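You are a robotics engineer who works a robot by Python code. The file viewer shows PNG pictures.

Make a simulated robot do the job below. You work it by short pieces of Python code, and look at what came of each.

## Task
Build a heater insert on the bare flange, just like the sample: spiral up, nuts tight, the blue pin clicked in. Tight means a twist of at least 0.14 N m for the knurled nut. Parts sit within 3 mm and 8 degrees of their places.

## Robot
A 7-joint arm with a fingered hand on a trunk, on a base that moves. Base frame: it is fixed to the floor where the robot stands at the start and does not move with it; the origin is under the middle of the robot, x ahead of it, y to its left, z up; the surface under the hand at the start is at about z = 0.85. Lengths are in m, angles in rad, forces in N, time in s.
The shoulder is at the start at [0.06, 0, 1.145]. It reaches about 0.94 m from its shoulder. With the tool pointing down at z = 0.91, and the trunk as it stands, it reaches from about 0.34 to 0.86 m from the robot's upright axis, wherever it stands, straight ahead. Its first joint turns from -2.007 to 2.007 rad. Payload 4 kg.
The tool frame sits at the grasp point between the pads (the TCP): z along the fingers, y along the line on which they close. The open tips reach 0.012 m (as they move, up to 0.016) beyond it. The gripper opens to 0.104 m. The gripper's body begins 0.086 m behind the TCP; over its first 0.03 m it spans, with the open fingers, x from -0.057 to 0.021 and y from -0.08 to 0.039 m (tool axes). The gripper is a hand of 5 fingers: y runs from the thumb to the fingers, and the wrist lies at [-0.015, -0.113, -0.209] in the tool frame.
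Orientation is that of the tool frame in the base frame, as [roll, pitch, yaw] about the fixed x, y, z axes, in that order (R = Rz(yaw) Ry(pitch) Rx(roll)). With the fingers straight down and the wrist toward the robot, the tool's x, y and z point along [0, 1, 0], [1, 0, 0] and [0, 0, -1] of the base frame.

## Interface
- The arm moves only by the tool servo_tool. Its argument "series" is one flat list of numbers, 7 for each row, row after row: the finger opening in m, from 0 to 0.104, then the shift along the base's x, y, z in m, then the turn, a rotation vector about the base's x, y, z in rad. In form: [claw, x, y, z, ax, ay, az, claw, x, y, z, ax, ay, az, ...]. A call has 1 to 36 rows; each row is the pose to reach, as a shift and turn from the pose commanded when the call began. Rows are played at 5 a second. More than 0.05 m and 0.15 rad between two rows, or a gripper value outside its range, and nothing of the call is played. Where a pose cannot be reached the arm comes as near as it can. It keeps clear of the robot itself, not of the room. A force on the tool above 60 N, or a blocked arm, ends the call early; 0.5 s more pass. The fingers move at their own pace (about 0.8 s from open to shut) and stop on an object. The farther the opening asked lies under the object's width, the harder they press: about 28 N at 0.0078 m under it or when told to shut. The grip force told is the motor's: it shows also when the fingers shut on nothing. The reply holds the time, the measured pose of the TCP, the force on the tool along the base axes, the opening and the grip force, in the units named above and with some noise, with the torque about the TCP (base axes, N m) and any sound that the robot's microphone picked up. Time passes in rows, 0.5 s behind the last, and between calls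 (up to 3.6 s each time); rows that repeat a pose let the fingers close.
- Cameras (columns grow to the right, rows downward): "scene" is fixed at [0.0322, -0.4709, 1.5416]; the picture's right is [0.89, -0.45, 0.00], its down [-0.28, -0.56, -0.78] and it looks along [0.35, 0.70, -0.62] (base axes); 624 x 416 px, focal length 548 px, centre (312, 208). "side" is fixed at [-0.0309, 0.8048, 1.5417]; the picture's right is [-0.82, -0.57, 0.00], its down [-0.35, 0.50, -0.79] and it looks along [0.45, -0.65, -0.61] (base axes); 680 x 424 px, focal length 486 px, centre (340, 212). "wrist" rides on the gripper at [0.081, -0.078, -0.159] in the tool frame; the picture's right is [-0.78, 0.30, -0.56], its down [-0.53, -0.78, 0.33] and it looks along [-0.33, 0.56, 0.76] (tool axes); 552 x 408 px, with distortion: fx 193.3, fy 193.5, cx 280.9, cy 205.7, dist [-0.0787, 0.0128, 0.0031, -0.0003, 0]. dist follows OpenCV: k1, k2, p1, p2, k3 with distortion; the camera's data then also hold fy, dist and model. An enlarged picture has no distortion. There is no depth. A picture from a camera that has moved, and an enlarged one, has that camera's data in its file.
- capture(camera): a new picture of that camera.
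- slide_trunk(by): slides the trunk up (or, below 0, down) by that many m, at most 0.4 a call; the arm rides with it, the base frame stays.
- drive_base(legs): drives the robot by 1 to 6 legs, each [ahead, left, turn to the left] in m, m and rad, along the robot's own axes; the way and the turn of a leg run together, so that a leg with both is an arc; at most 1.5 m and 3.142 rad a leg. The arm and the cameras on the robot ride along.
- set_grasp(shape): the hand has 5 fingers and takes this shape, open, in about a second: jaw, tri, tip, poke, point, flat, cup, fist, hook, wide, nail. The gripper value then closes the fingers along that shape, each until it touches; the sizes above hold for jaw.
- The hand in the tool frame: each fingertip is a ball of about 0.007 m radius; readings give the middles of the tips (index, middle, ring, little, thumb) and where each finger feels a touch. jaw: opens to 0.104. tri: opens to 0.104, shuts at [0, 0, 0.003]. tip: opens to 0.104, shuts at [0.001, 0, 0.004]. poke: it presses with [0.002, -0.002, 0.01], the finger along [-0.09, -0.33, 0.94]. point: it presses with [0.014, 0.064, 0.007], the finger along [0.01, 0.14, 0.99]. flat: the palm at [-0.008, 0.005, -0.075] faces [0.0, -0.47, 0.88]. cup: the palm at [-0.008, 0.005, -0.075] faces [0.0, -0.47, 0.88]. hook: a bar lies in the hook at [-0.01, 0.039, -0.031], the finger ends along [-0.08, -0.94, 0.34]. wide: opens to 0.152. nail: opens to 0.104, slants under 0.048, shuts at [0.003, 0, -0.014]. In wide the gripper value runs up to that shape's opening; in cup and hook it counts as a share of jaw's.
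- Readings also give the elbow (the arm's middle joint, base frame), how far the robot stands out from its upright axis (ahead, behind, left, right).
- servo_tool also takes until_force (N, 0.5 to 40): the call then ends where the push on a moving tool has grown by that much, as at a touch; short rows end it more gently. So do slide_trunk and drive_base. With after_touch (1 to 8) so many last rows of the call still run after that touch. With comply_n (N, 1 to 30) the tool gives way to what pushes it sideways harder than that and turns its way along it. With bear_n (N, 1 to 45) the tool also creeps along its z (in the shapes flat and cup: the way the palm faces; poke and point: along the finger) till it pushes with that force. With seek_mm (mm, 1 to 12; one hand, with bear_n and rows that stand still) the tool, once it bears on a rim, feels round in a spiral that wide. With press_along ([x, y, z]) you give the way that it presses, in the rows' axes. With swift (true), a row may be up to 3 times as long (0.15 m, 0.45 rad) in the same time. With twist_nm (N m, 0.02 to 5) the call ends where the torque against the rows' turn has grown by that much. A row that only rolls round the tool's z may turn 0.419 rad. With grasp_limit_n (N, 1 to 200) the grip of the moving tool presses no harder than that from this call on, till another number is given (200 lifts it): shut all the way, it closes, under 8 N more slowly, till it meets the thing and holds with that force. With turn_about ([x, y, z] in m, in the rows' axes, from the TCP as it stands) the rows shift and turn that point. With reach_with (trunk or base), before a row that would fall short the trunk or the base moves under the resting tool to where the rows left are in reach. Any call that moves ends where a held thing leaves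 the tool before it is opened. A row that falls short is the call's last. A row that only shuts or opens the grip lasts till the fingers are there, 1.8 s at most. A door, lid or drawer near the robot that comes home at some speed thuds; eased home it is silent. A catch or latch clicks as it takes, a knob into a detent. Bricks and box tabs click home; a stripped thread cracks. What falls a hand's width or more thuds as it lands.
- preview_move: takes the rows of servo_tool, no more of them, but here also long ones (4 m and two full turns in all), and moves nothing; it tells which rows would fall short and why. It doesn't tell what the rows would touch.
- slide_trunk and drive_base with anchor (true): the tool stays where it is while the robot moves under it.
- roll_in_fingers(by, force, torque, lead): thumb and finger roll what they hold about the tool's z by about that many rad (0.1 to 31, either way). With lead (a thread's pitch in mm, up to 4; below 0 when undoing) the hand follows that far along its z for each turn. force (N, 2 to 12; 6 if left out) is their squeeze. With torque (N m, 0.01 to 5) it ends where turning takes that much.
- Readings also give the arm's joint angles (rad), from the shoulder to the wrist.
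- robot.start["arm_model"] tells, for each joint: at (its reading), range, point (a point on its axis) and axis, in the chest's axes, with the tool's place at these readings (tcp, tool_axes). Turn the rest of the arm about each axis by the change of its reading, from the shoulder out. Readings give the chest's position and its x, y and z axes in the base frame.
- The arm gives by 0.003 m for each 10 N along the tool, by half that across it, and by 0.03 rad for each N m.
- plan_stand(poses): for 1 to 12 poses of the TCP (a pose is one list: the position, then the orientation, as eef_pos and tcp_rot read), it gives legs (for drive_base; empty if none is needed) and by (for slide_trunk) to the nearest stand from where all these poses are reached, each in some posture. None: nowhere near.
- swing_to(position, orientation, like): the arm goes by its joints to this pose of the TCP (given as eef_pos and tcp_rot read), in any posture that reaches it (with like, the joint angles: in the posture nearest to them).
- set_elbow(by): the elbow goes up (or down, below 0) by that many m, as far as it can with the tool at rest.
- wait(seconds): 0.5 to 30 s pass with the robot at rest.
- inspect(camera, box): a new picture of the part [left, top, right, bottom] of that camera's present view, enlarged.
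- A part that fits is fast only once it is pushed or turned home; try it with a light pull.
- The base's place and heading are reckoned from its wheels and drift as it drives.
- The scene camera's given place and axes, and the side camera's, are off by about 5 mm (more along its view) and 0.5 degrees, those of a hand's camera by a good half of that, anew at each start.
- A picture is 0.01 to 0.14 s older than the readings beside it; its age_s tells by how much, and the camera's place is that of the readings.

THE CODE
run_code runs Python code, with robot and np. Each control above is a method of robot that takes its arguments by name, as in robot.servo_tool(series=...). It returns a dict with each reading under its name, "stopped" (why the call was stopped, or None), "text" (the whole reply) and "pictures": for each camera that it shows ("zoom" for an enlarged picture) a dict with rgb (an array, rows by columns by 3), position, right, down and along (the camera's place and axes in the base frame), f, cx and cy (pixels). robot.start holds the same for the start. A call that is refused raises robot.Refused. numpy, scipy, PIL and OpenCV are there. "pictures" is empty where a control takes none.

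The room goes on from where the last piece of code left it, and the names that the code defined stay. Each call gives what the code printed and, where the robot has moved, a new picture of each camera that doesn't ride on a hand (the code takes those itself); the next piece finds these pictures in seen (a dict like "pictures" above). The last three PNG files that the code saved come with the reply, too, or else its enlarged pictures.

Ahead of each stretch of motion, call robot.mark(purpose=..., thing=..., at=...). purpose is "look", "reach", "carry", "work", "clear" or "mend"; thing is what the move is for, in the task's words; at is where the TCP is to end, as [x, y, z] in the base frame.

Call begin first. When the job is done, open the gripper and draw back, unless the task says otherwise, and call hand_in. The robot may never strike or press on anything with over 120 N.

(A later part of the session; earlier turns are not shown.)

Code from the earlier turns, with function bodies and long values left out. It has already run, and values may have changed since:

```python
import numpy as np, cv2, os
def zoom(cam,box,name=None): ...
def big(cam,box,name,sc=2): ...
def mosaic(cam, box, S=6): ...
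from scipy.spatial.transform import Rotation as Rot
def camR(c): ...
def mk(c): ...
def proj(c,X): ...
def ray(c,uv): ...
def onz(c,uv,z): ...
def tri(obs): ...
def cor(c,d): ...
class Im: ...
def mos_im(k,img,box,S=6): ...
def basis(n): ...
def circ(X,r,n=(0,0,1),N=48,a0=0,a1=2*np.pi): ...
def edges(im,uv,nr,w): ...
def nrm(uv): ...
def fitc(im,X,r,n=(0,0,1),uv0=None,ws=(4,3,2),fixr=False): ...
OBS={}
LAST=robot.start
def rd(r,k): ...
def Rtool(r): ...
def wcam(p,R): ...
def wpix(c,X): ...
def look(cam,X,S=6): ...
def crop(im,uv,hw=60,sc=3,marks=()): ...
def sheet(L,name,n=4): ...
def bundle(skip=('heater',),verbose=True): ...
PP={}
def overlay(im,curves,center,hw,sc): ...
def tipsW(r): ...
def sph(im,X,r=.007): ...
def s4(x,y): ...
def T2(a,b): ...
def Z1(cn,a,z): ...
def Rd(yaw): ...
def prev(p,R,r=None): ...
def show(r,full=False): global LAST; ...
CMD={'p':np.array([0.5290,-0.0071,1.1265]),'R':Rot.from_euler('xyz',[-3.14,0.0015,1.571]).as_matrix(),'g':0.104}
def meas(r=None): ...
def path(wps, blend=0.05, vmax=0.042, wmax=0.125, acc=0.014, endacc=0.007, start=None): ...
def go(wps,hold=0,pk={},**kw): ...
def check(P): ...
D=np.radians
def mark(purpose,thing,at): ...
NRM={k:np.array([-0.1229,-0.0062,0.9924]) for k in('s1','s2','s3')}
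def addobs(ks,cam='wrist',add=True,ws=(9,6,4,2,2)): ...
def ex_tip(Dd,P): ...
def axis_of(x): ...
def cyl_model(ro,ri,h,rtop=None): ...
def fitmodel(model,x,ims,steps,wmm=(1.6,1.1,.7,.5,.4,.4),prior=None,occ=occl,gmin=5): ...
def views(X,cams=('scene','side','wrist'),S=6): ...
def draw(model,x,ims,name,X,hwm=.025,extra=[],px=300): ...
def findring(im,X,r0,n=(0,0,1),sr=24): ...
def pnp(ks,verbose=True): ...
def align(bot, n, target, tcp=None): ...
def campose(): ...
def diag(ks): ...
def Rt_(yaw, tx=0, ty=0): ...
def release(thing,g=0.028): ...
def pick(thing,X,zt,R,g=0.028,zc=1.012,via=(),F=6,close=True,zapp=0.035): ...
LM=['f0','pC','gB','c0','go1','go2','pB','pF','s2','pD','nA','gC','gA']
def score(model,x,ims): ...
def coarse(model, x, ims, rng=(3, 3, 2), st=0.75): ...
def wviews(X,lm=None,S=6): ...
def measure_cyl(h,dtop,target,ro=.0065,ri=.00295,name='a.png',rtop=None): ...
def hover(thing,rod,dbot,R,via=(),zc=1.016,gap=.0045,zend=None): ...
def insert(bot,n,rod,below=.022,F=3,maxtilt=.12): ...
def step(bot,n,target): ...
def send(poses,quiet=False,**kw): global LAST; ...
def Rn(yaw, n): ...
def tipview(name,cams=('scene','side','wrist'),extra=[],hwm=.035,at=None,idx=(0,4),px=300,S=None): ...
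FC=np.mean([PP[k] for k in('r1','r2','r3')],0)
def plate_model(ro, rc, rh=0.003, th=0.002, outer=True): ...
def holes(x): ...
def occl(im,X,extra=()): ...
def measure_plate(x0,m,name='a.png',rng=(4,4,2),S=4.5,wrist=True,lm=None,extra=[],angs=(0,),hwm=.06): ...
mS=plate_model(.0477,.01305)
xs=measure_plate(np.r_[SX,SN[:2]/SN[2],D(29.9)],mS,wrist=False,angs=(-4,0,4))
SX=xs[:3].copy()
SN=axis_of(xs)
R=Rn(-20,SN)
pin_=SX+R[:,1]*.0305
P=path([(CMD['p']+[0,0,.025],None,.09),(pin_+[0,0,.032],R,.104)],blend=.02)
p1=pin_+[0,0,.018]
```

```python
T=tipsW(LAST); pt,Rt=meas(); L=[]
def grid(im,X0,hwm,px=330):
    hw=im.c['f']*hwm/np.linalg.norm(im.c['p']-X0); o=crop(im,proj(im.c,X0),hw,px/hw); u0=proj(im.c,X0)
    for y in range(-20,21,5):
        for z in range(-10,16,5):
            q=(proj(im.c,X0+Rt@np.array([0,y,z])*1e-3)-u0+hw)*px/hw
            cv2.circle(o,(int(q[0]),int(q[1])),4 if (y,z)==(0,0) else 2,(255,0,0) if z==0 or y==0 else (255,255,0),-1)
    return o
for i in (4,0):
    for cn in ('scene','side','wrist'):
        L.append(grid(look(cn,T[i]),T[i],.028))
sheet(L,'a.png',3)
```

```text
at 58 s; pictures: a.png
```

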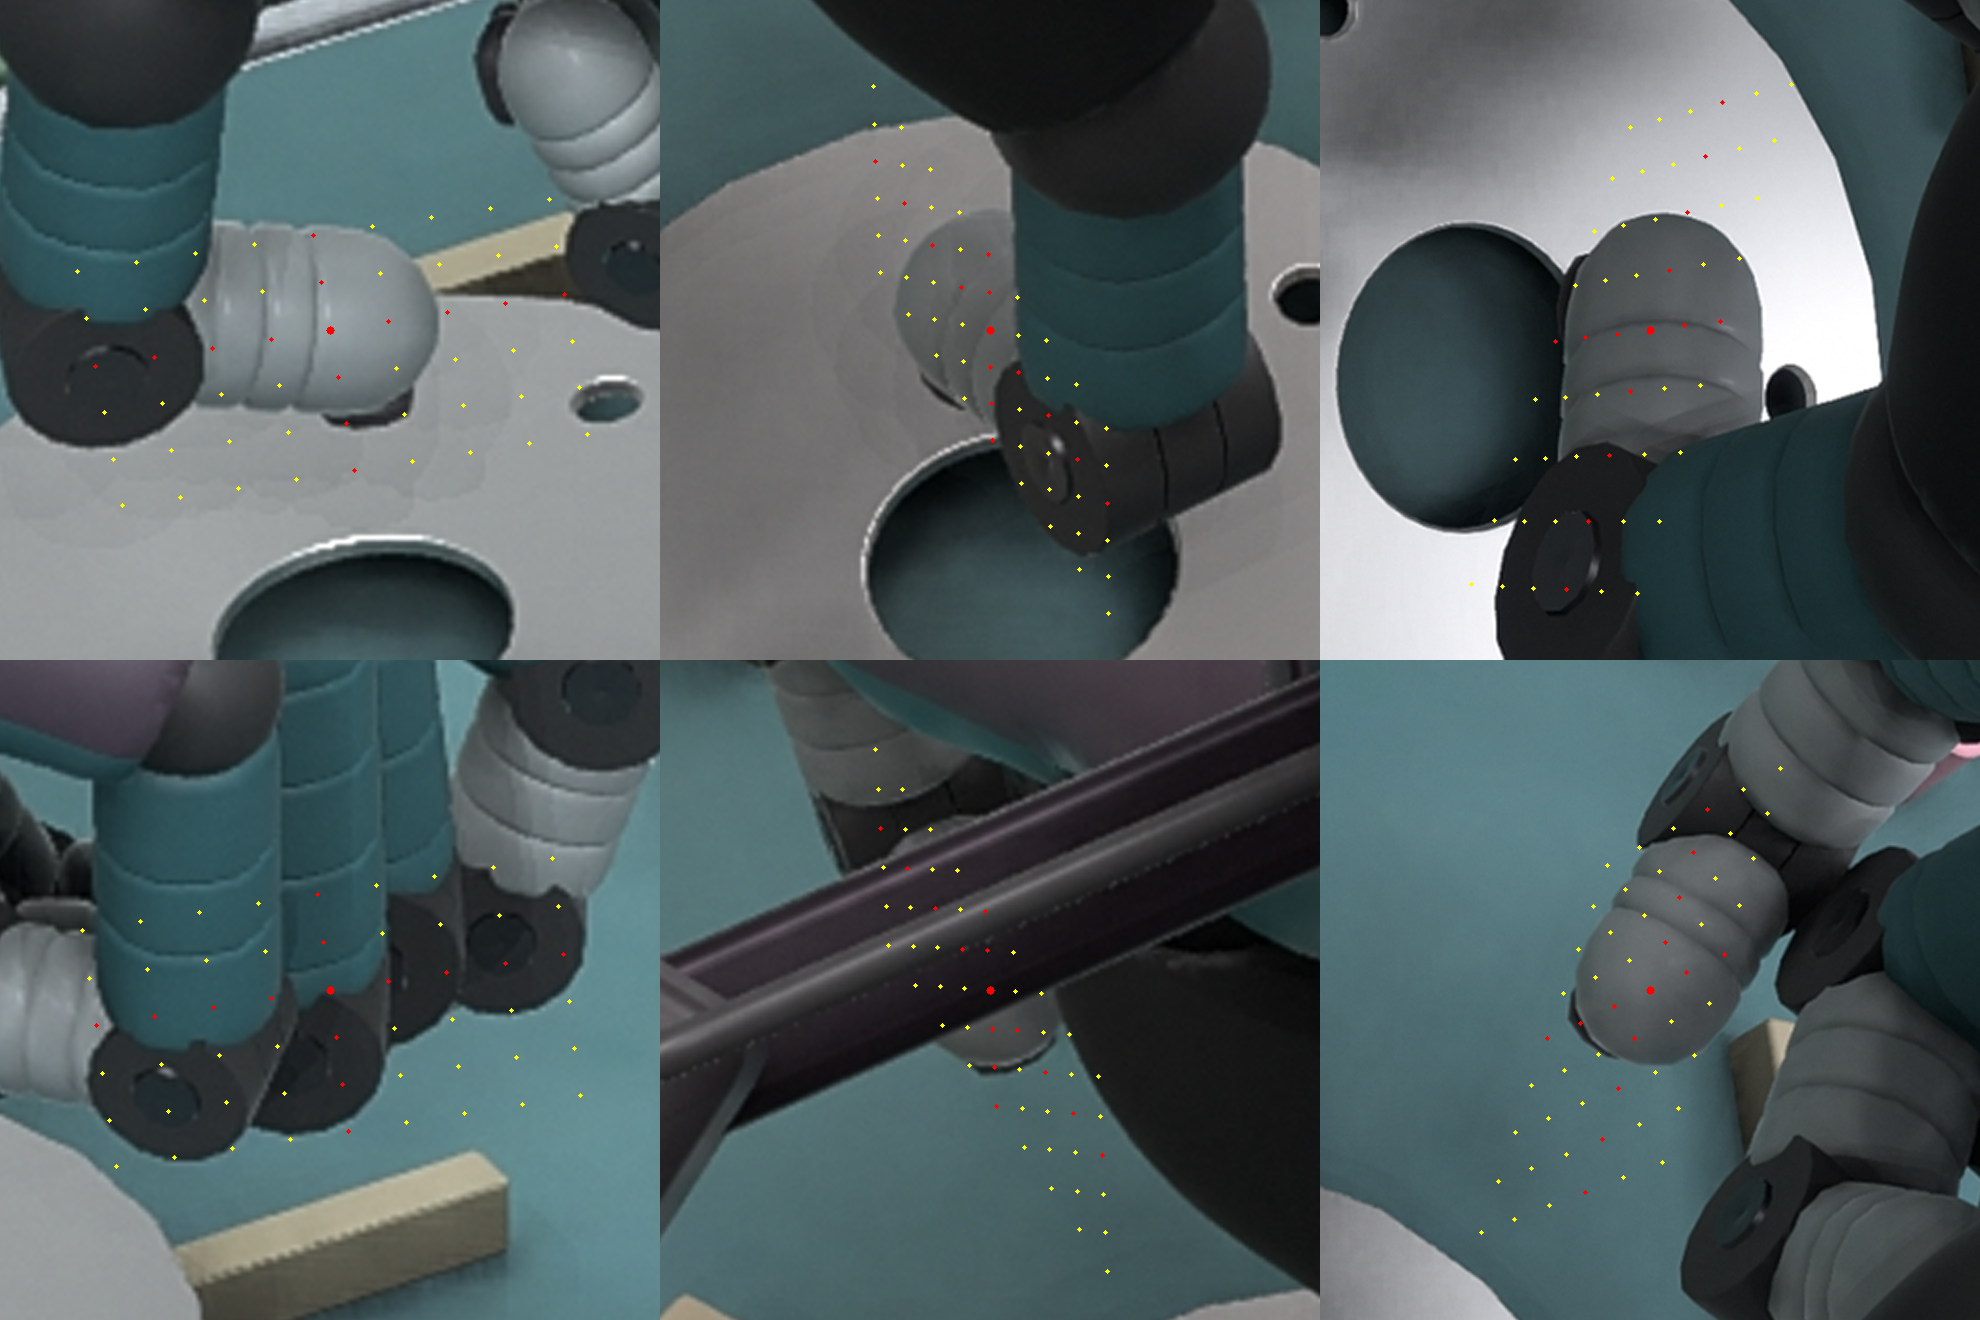

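```python
R=Rn(-20,SN)@Rot.from_rotvec([D(3),0,0]).as_matrix()
tgt=pin_-SN*.0095-R[:,0]*.001; off=meas()[0]-CMD['p']; print(off); p0=CMD['p'].copy(); tc=tgt-off*.7
P=[(p0+(tc-p0)*t,R,.046) for t in (.15,.35,.55,.72,.86,.95,1)]
r=send(P,until_force=2.5)
T=tipsW(LAST); pt,Rt=meas(); L=[]
for i in (4,0):
    for cn in ('scene','side','wrist'):
        im=look(cn,T[i]); hw=im.c['f']*.028/np.linalg.norm(im.c['p']-T[i]); L.append(overlay(im,[sph(im,T[i],.007)],T[i],hw,330/hw))
sheet(L,'a.png',3)
```

```text
[ 0.0004 -0.0003  0.0003]
time_s: 59.5 | eef_pos: [0.4337, 0.4153, 0.852] | tcp_rot: [3.085, -0.038, 1.22] | wrist_force: [0.2, 0.3, -0.5] | wrist_torque: [0.02, 0.03, -0.02] | gripper_width: 0.046 | grasp_force: 0.0 | fingertips: [[0.001, 0.0299, -0.0135], [-0.0092, -0.0043, -0.0477], [-0.0255, -0.0078, -0.0568], [-0.0367, -0.0082, -0.0613], [0.0013, -0.0302, -0.0147]] | joints allow a turn about the tool's z of: [1.571, -6.283]
at 60 s; pictures: scene, side, a.png
```

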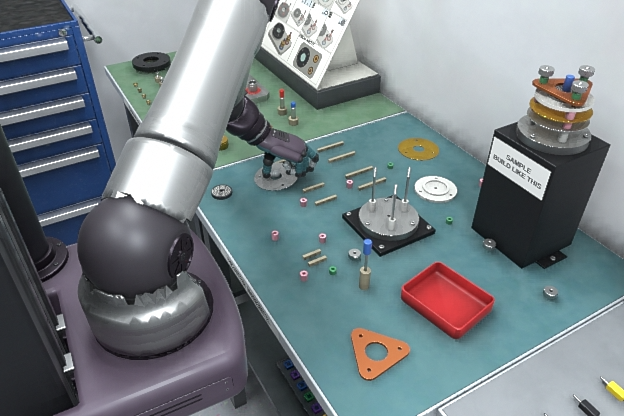

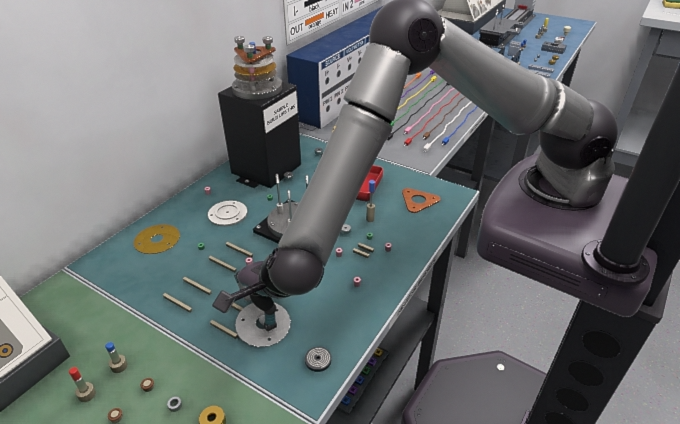

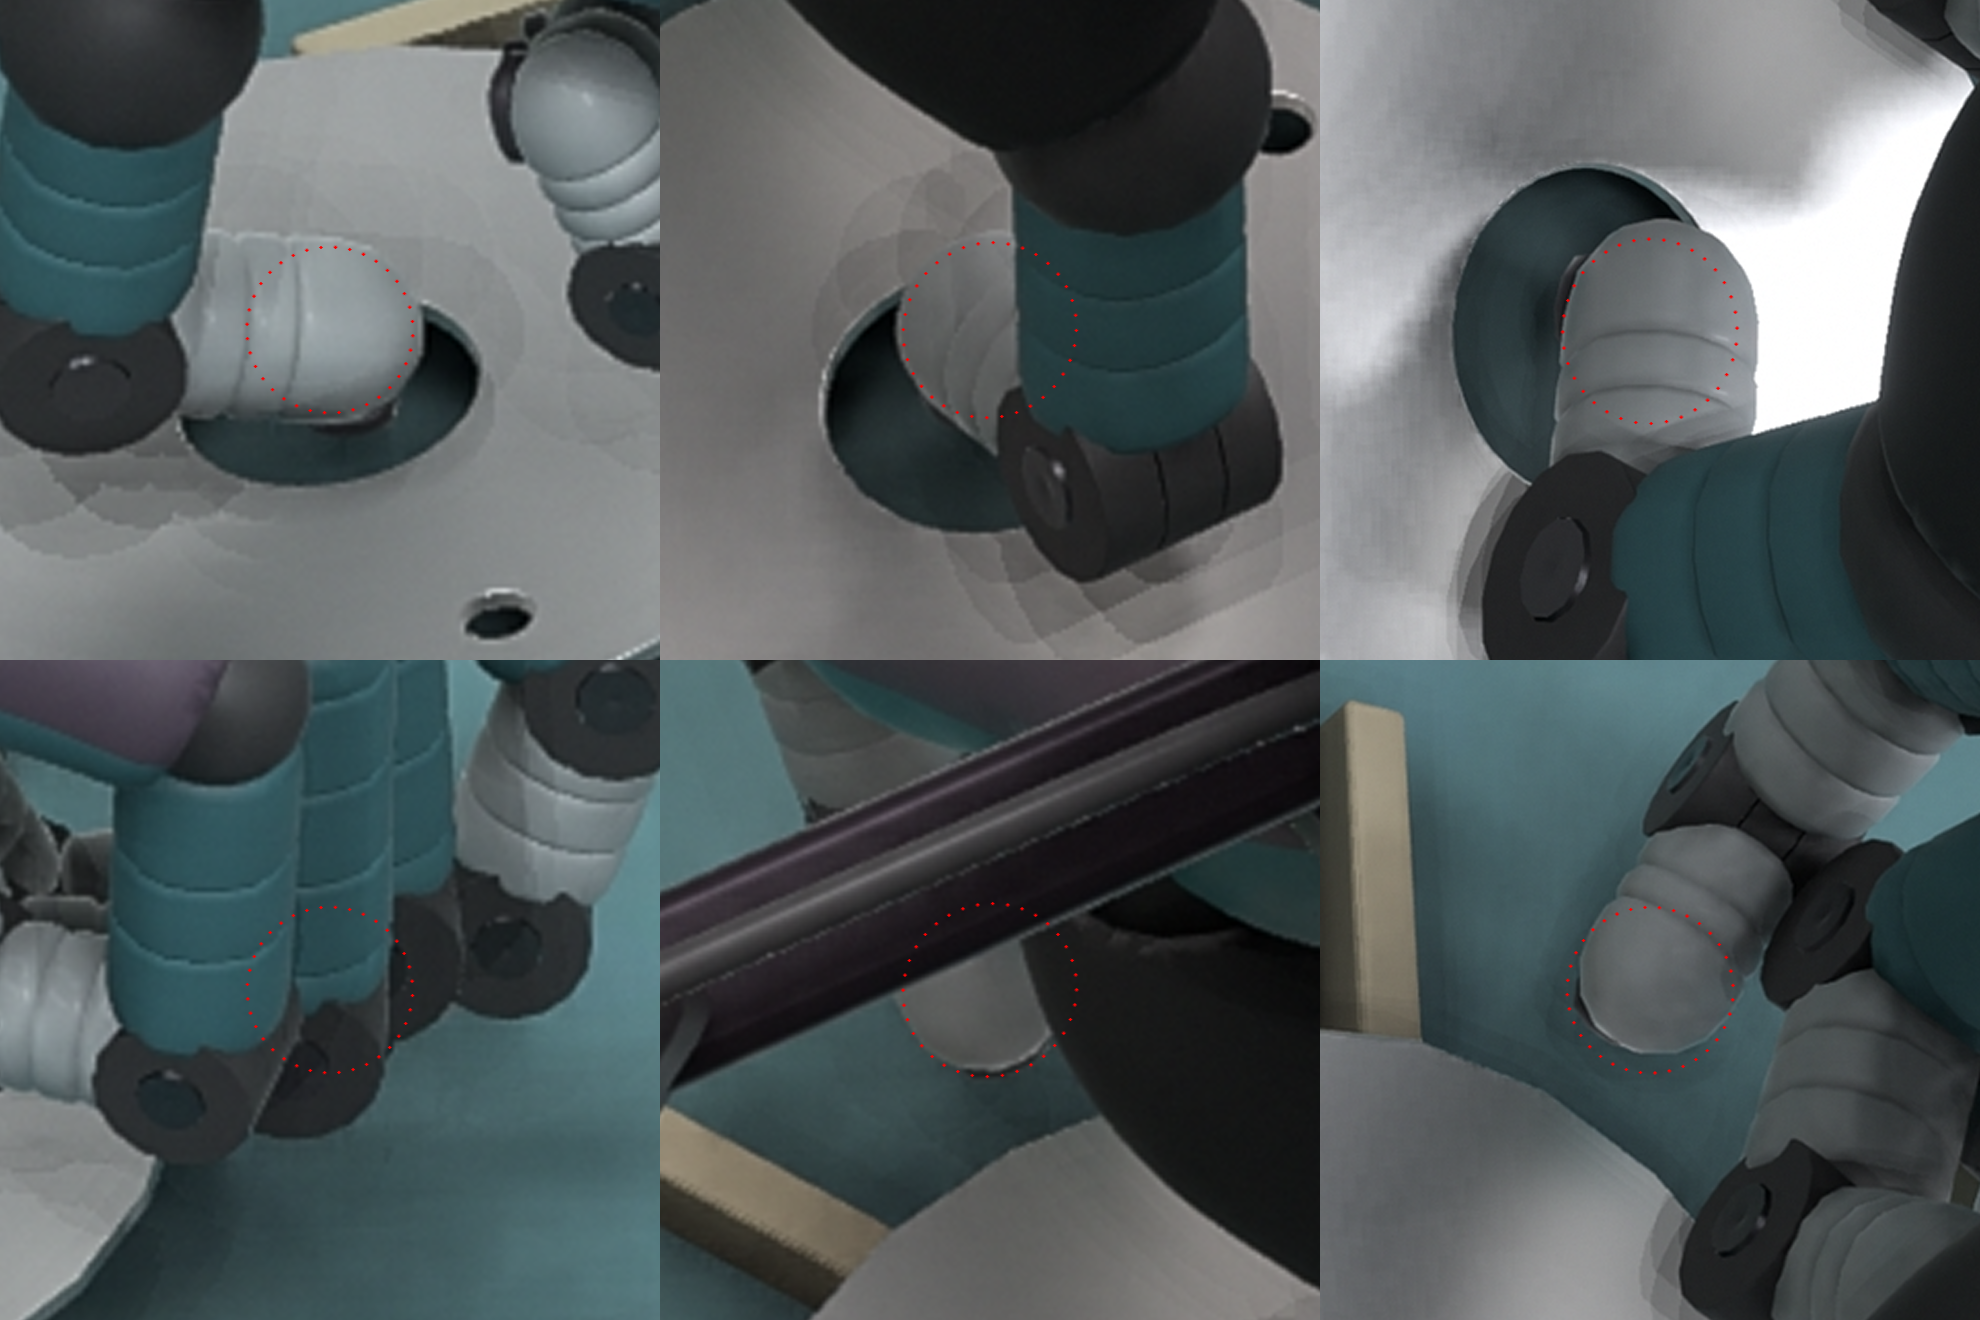

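```python
print(T[[0,4]])
p1=CMD['p']+[0,0,-.0022]+R[:,0]*.001
r=send([(p1,R,.046),(p1,R,.046),(p1,R,0),(p1,R,0)],grasp_limit_n=6)
def tips2(name='a.png'):
    T=tipsW(LAST); L=[]
    for i in (4,0):
        for cn in ('scene','side','wrist'):
            im=look(cn,T[i]); hw=im.c['f']*.028/np.linalg.norm(im.c['p']-T[i]); L.append(overlay(im,[sph(im,T[i],.007)[::3]],T[i],hw,270/hw))
    sheet(L,name,3)
tips2()
xs2=measure_plate(xs,mS,name='b.png',wrist=False)
```

```text
[[0.4612 0.4057 0.8672]
 [0.4049 0.4267 0.865 ]]
time_s: 61.7 | eef_pos: [0.4318, 0.4183, 0.8489] | tcp_rot: [3.088, -0.037, 1.22] | wrist_force: [-1.8, 0.1, 2.5] | mean force: [-0.48, -0.16, 0.86] | wrist_torque: [-0.02, 0.02, 0.01] | gripper_width: 0.0288 | grasp_force: 4.8 | fingertips: [[0.0021, 0.0207, -0.0138], [-0.0089, -0.004, -0.0541], [-0.025, -0.0072, -0.0619], [-0.0367, -0.0077, -0.0666], [0.0015, -0.0237, -0.015]] | touch: [[0.0017, 0.0151, -0.0114], -, -, -, [0.0031, -0.019, -0.01]] | joints allow a turn about the tool's z of: [1.571, -6.283]
plate [0.4035 0.4284 0.8577] tilt [-6.36 -0.77] hole at 29.7 {'med': 0.087, 'n': 178, 'sd': array([0.04, 0.04, 0.05, 2.02, 1.81, 1.62])}
at 62 s; pictures: scene, side, a.png, b.png
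```

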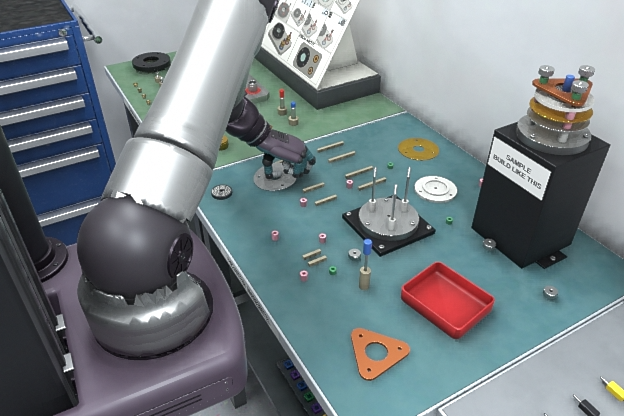

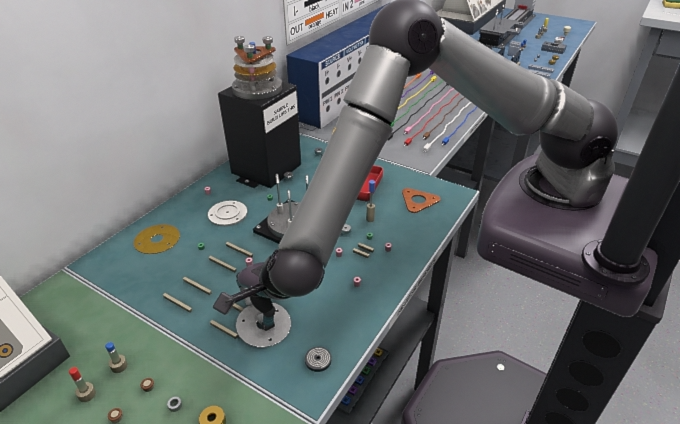

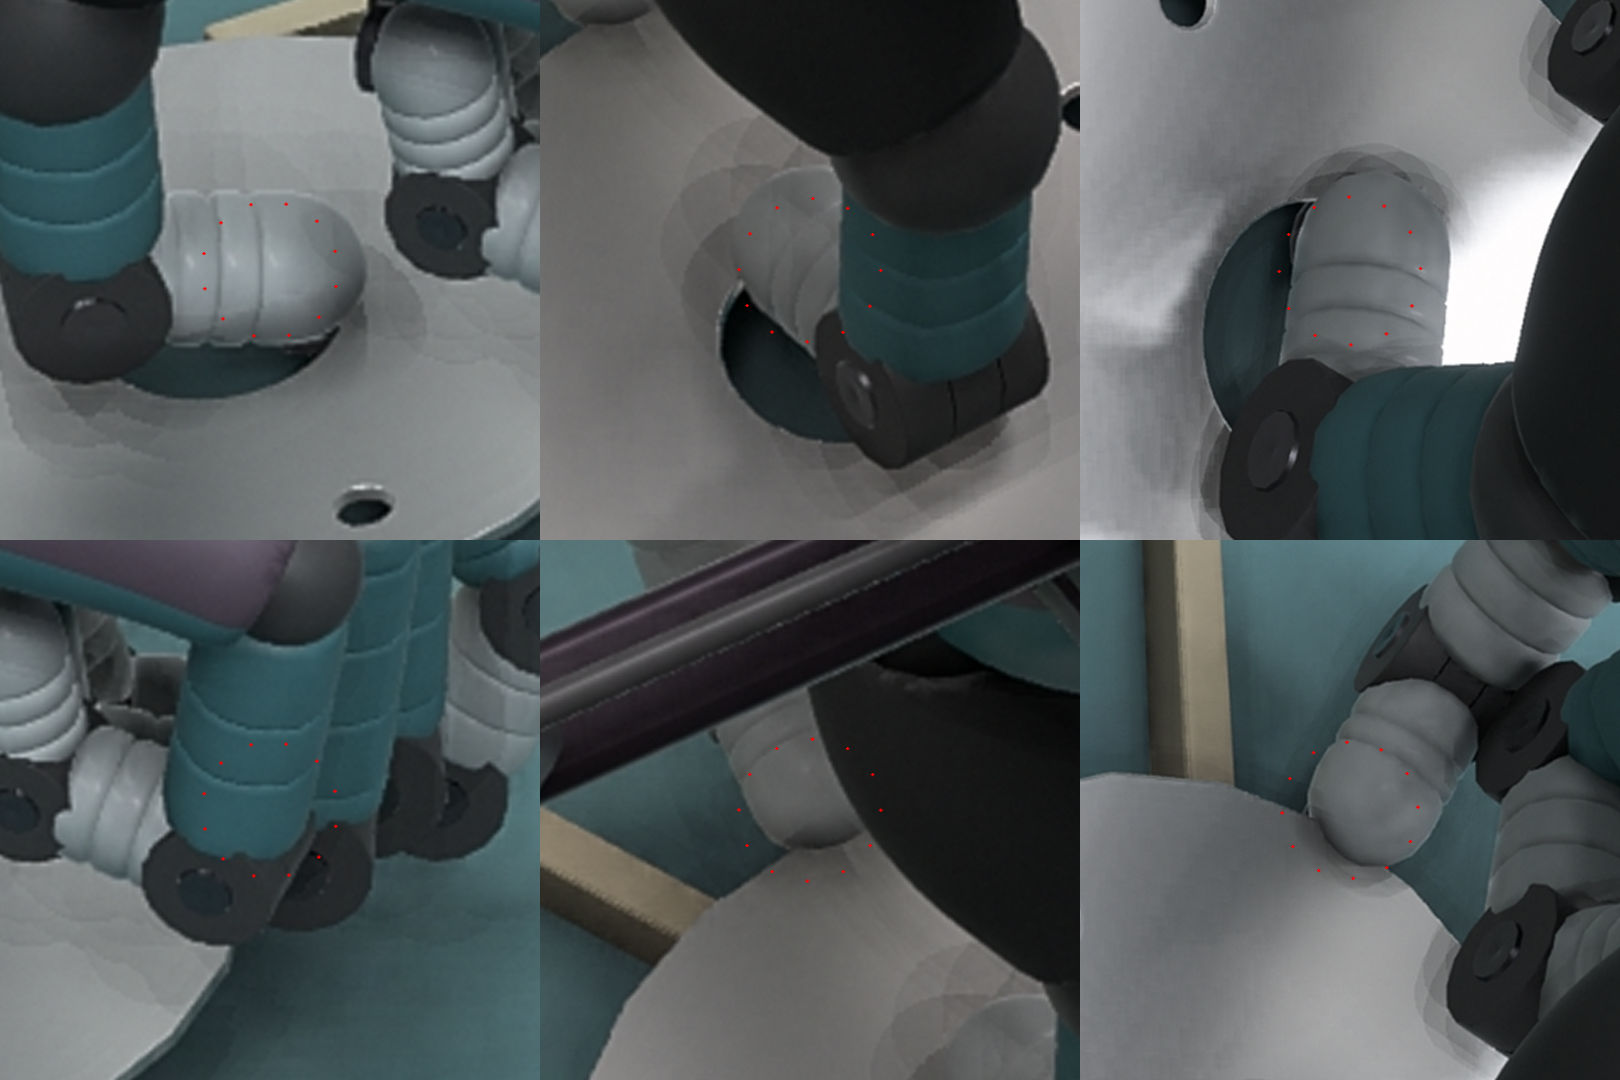

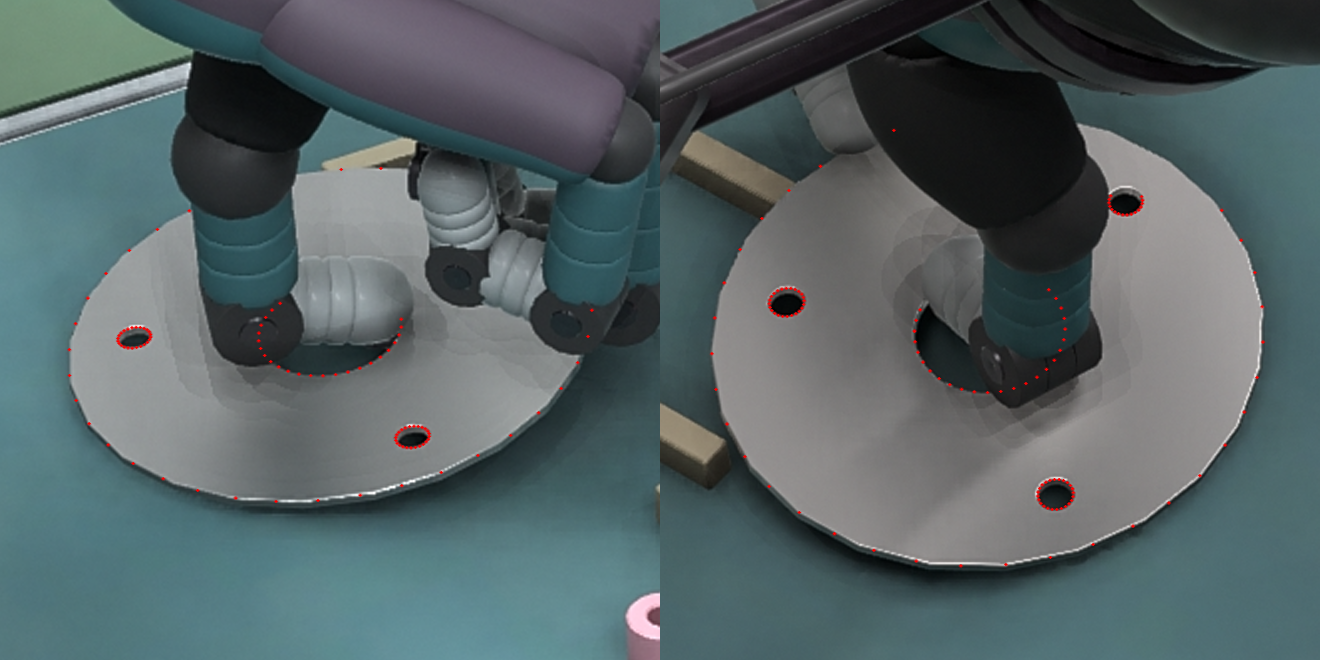

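```python
mark('carry','silver plate',[FC[0],FC[1],0.92])
p1=CMD['p'].copy(); pg,Rg=meas()
r=send([(p1+[0,0,dz],R,0) for dz in(.002,.005,.01,.017,.025)])
tips2()
x0=xs2.copy(); x0[:3]+=meas()[0]-pg
xs3=measure_plate(x0,mS,name='b.png',wrist=False,rng=(3,3,5))
```

```text
time_s: 63.1 | eef_pos: [0.4345, 0.4163, 0.8744] | tcp_rot: [3.085, -0.038, 1.22] | wrist_force: [0.3, 0.2, -0.6] | wrist_torque: [0.01, -0.01, -0.01] | gripper_width: 0.0278 | grasp_force: 5.2 | fingertips: [[0.0016, 0.0199, -0.0142], [-0.0085, -0.003, -0.0558], [-0.0252, -0.0054, -0.063], [-0.0357, -0.0054, -0.069], [0.0018, -0.0225, -0.0142]] | touch: [[0.0008, 0.0158, -0.0101], -, -, -, [0.004, -0.0174, -0.0095]] | joints allow a turn about the tool's z of: [1.571, -6.283]
plate [0.4057 0.4288 0.8812] tilt [-6.04 -4.49] hole at 29.4 {'med': 0.089, 'n': 197, 'sd': array([0.04, 0.04, 0.05, 1.85, 1.69, 1.42])}
at 63 s; pictures: scene, side, a.png, b.png
```

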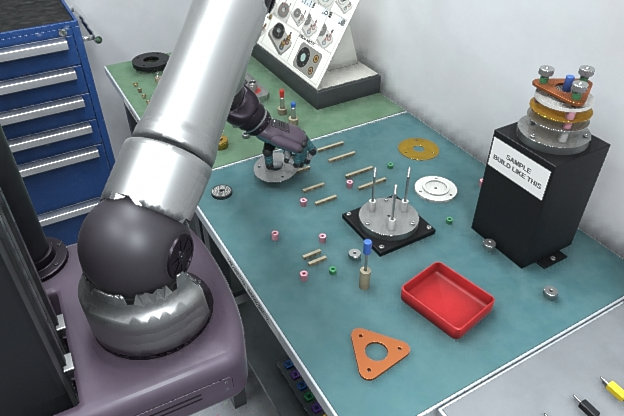

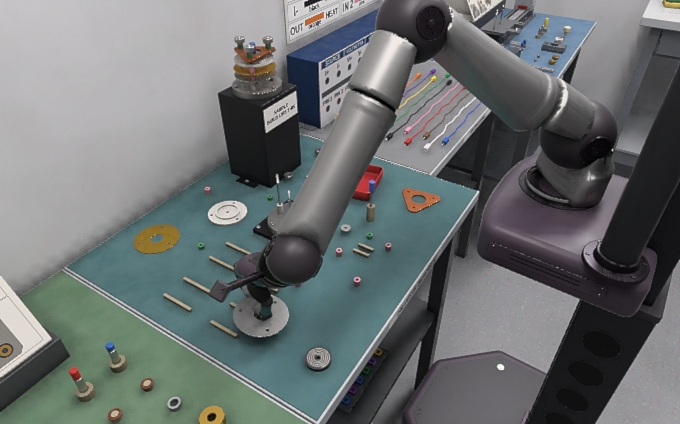

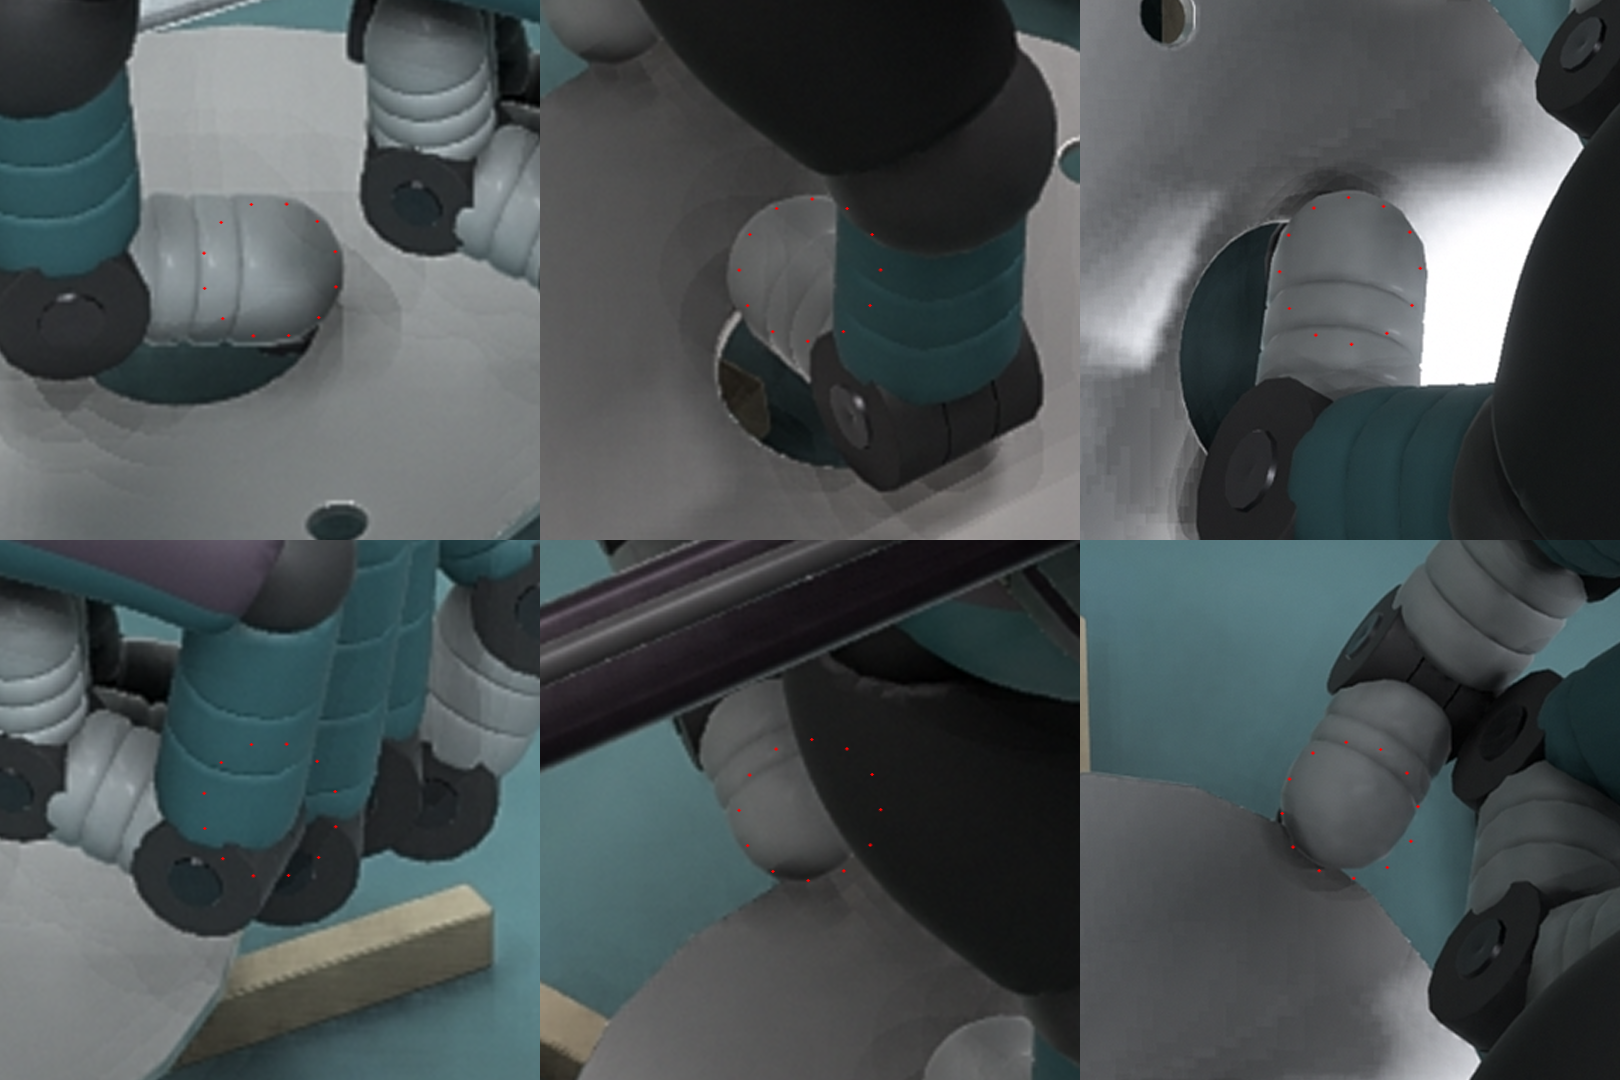

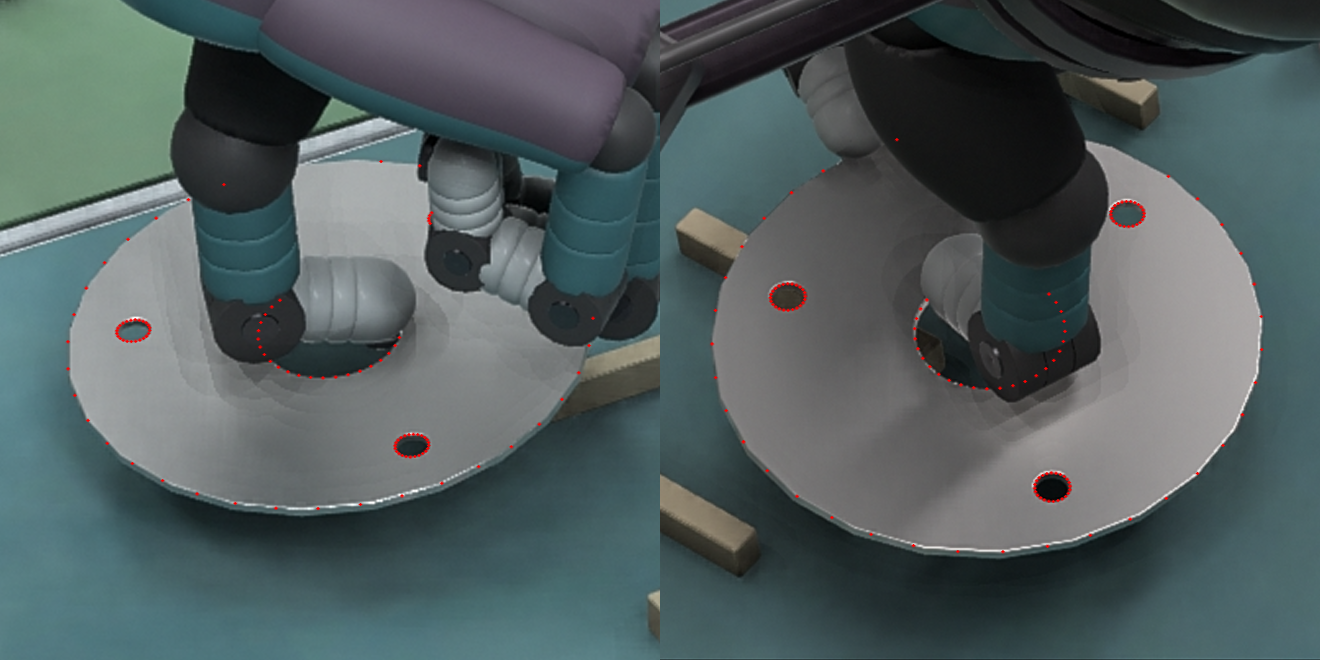

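```python
RA=np.mean([np.arctan2(*(PP[k]-FC)[1::-1])-a for k,a in(('r2',0),('r1',2*np.pi/3),('r3',-2*np.pi/3))]); print(np.degrees(RA))
def plateR(x):
    a,b,n=basis(axis_of(x)); u=np.cos(x[5])*a+np.sin(x[5])*b; return np.c_[u,np.cross(n,u),n]
def plate_to(x,X,ang,tcp=None):
    # commanded tool pose that lays the held plate level, top centre at X, first hole at ang
    Rr=Rot.from_euler('z',ang).as_matrix()@plateR(x).T; tcp=meas()[0] if tcp is None else tcp
    return X+Rr@(tcp-x[:3])+(CMD['p']-tcp),Rr@CMD['R']
ZR=FC[2]
pa,Ra=plate_to(xs3,np.r_[FC[:2],ZR+.002+.008],RA); print(pa,Rot.from_matrix(Ra).as_euler('xyz'))
P=path([(CMD['p']+[.01,-.01,.07],None,0),([0.51,0.30,1.005],Ra,0),(pa+[0,0,.025],Ra,0),(pa,Ra,0)],blend=[.04,.05,.018],vmax=.03,acc=.008,endacc=.005)
print(len(P),check(P))
r=send(P+[P[-1]])
LM=['pC','gB','c0','go1','go2','pB','pF','pD','nA','gC','gA','pA','c1','c2']
def report(x,th=.002):
    H=holes(x)-axis_of(x)*th; rods=[PP[k] for k in('r2','r1','r3')]
    for h in H:
        q=min(rods,key=lambda a:np.linalg.norm(a[:2]-h[:2])); print('  hole underside - rod tip',np.round((h-q)*1000,2))
RODS=[circ(PP[k],.00146,N=8) for k in('r1','r2','r3')]
xs4=measure_plate(np.r_[FC[:2],ZR+.010,0,0,RA],mS,extra=RODS); report(xs4)
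```

```text
2.712031867645161
[0.5516 0.1628 0.9777] [-3.1253  0.0676  0.761 ]
17 every row is in reach
time_s: 66.9 | eef_pos: [0.5502, 0.1621, 0.9795] | tcp_rot: [-3.125, 0.069, 0.762] | wrist_force: [-0.6, 1.2, -0.7] | wrist_torque: [-0.02, 0.0, 0.01] | gripper_width: 0.0277 | grasp_force: 5.0 | fingertips: [[0.0016, 0.0199, -0.0142], [-0.0085, -0.003, -0.0558], [-0.0252, -0.0054, -0.063], [-0.0357, -0.0054, -0.069], [0.0018, -0.0225, -0.0142]] | touch: [[0.0011, 0.017, -0.0107], -, -, -, [0.0036, -0.0191, -0.0086]] | joints allow a turn about the tool's z of: [1.92, -4.363]
plate [0.5319 0.1861 0.9887] tilt [-0.37 -0.14] hole at 2.67 {'med': 0.097, 'n': 272, 'sd': array([0.04, 0.04, 0.03, 1.36, 1.13, 1.33])}
  hole underside - rod tip [-0.62  0.82 10.4 ]
  hole underside - rod tip [-0.63  0.87 10.11]
  hole underside - rod tip [-0.65  0.87  9.96]
at 67 s; pictures: scene, side, a.png
```

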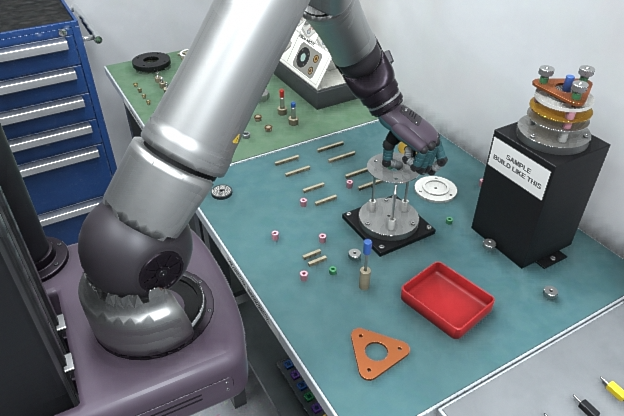

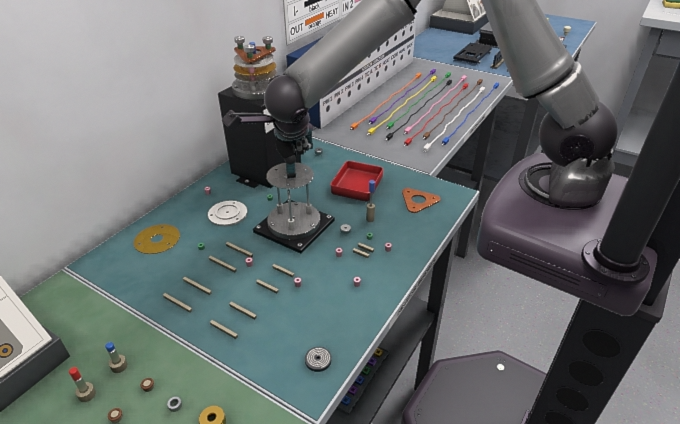

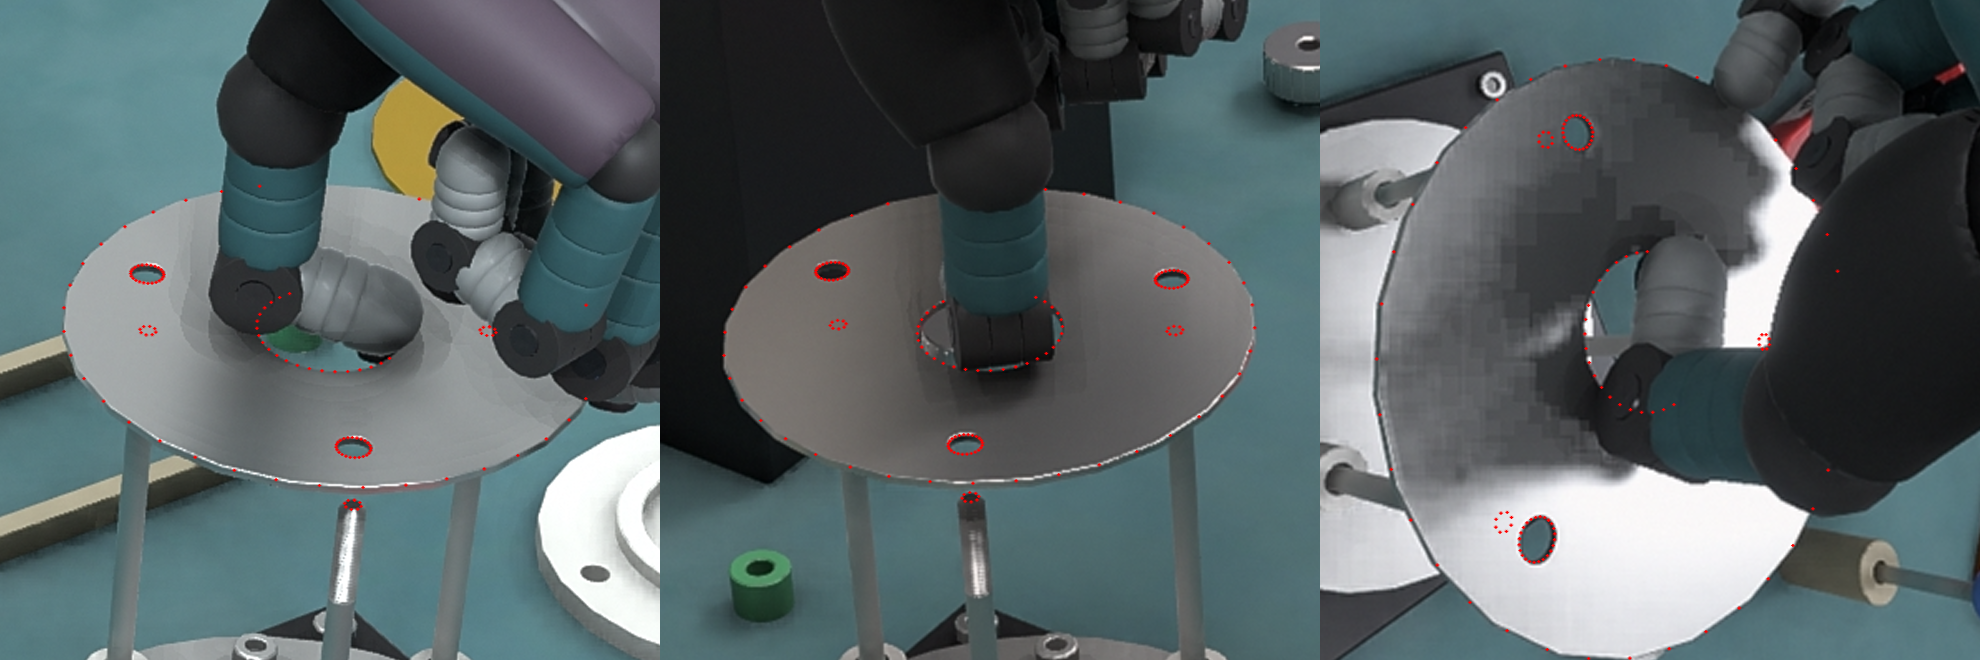

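```python
pa,Ra=plate_to(xs4,np.r_[FC[:2],ZR+.002+.002],RA); p0=CMD['p'].copy()
r=send([(np.r_[pa[:2],(pa[2]+p0[2])/2],Ra,0),(pa,Ra,0),(pa,Ra,0)])
xs5=measure_plate(np.r_[FC[:2],ZR+.004,0,0,RA],mS,extra=RODS,rng=(2,2,2)); report(xs5)
```

```text
time_s: 67.7 | eef_pos: [0.5522, 0.1626, 0.9702] | tcp_rot: [-3.12, 0.071, 0.763] | wrist_force: [0.7, -0.5, -1.4] | wrist_torque: [-0.03, 0.0, 0.02] | gripper_width: 0.0277 | grasp_force: 5.3 | fingertips: [[0.0016, 0.0199, -0.0142], [-0.0085, -0.003, -0.0558], [-0.0252, -0.0054, -0.063], [-0.0357, -0.0054, -0.069], [0.0018, -0.0225, -0.0142]] | touch: [[0.0015, 0.0158, -0.0097], -, -, -, [0.0043, -0.0187, -0.0088]] | joints allow a turn about the tool's z of: [1.92, -4.363]
plate [0.5326 0.186  0.9804] tilt [ 0.13 -0.31] hole at 2.68 {'med': 0.126, 'n': 271, 'sd': array([0.04, 0.04, 0.04, 1.44, 1.17, 1.43])}
  hole underside - rod tip [0.06 0.69 1.73]
  hole underside - rod tip [0.04 0.73 2.01]
  hole underside - rod tip [0.03 0.74 1.65]
at 68 s; pictures: scene, side, a.png
```

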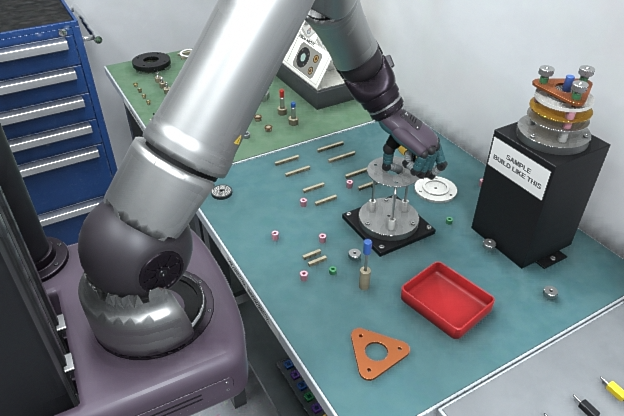

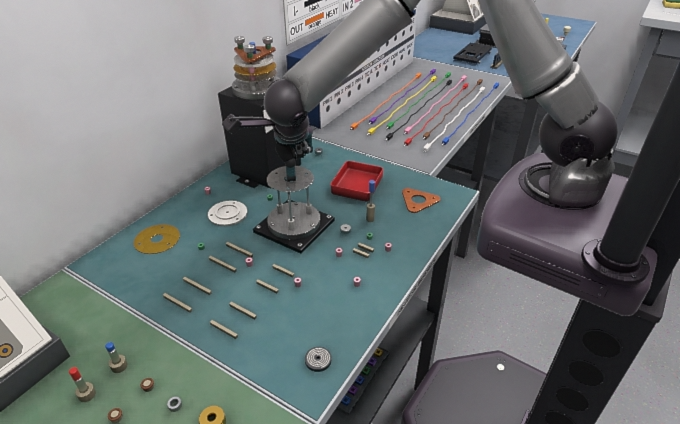

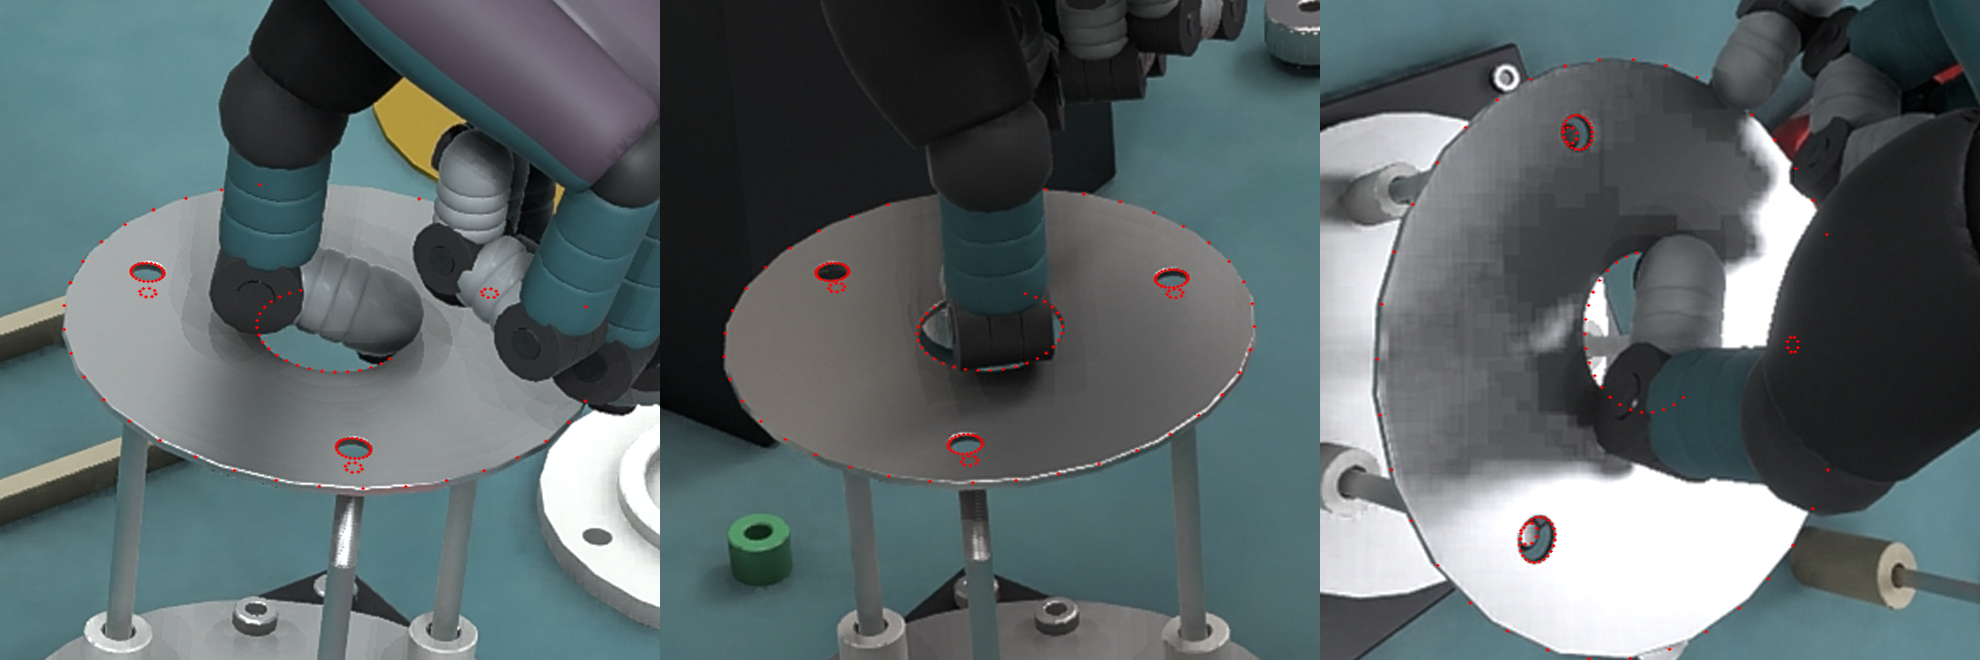

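```python
pa,Ra=plate_to(xs5,np.r_[FC[:2],xs5[2]],RA)
r=send([(pa-[0,0,dz],Ra,0) for dz in(0,.002,.004,.007,.011,.016,.02)],until_force=3)
xs6=measure_plate(np.r_[FC[:2],xs5[2]-.02,0,0,RA],mS,extra=RODS,rng=(1,1,4)); report(xs6)
```

```text
time_s: 69.5 | eef_pos: [0.5522, 0.1607, 0.9486] | tcp_rot: [-3.13, 0.079, 0.761] | wrist_force: [-2.1, 0.3, -1.2] | wrist_torque: [-0.03, -0.02, 0.02] | gripper_width: 0.0277 | grasp_force: 4.6 | fingertips: [[0.0016, 0.0199, -0.0142], [-0.0085, -0.003, -0.0558], [-0.0252, -0.0054, -0.063], [-0.0357, -0.0054, -0.069], [0.0018, -0.0225, -0.0142]] | touch: [[0.0004, 0.0165, -0.0087], -, -, -, [0.004, -0.019, -0.0084]] | joints allow a turn about the tool's z of: [1.92, -4.538]
plate [0.5333 0.185  0.9596] tilt [0.35 0.74] hole at 2.84 {'med': 0.149, 'n': 228, 'sd': array([0.04, 0.04, 0.04, 1.61, 1.33, 1.6 ])}
  hole underside - rod tip [  0.71  -0.19 -19.25]
  hole underside - rod tip [  0.62  -0.3  -19.28]
  hole underside - rod tip [  0.78  -0.28 -18.51]
at 69 s; pictures: scene, side, a.png
```

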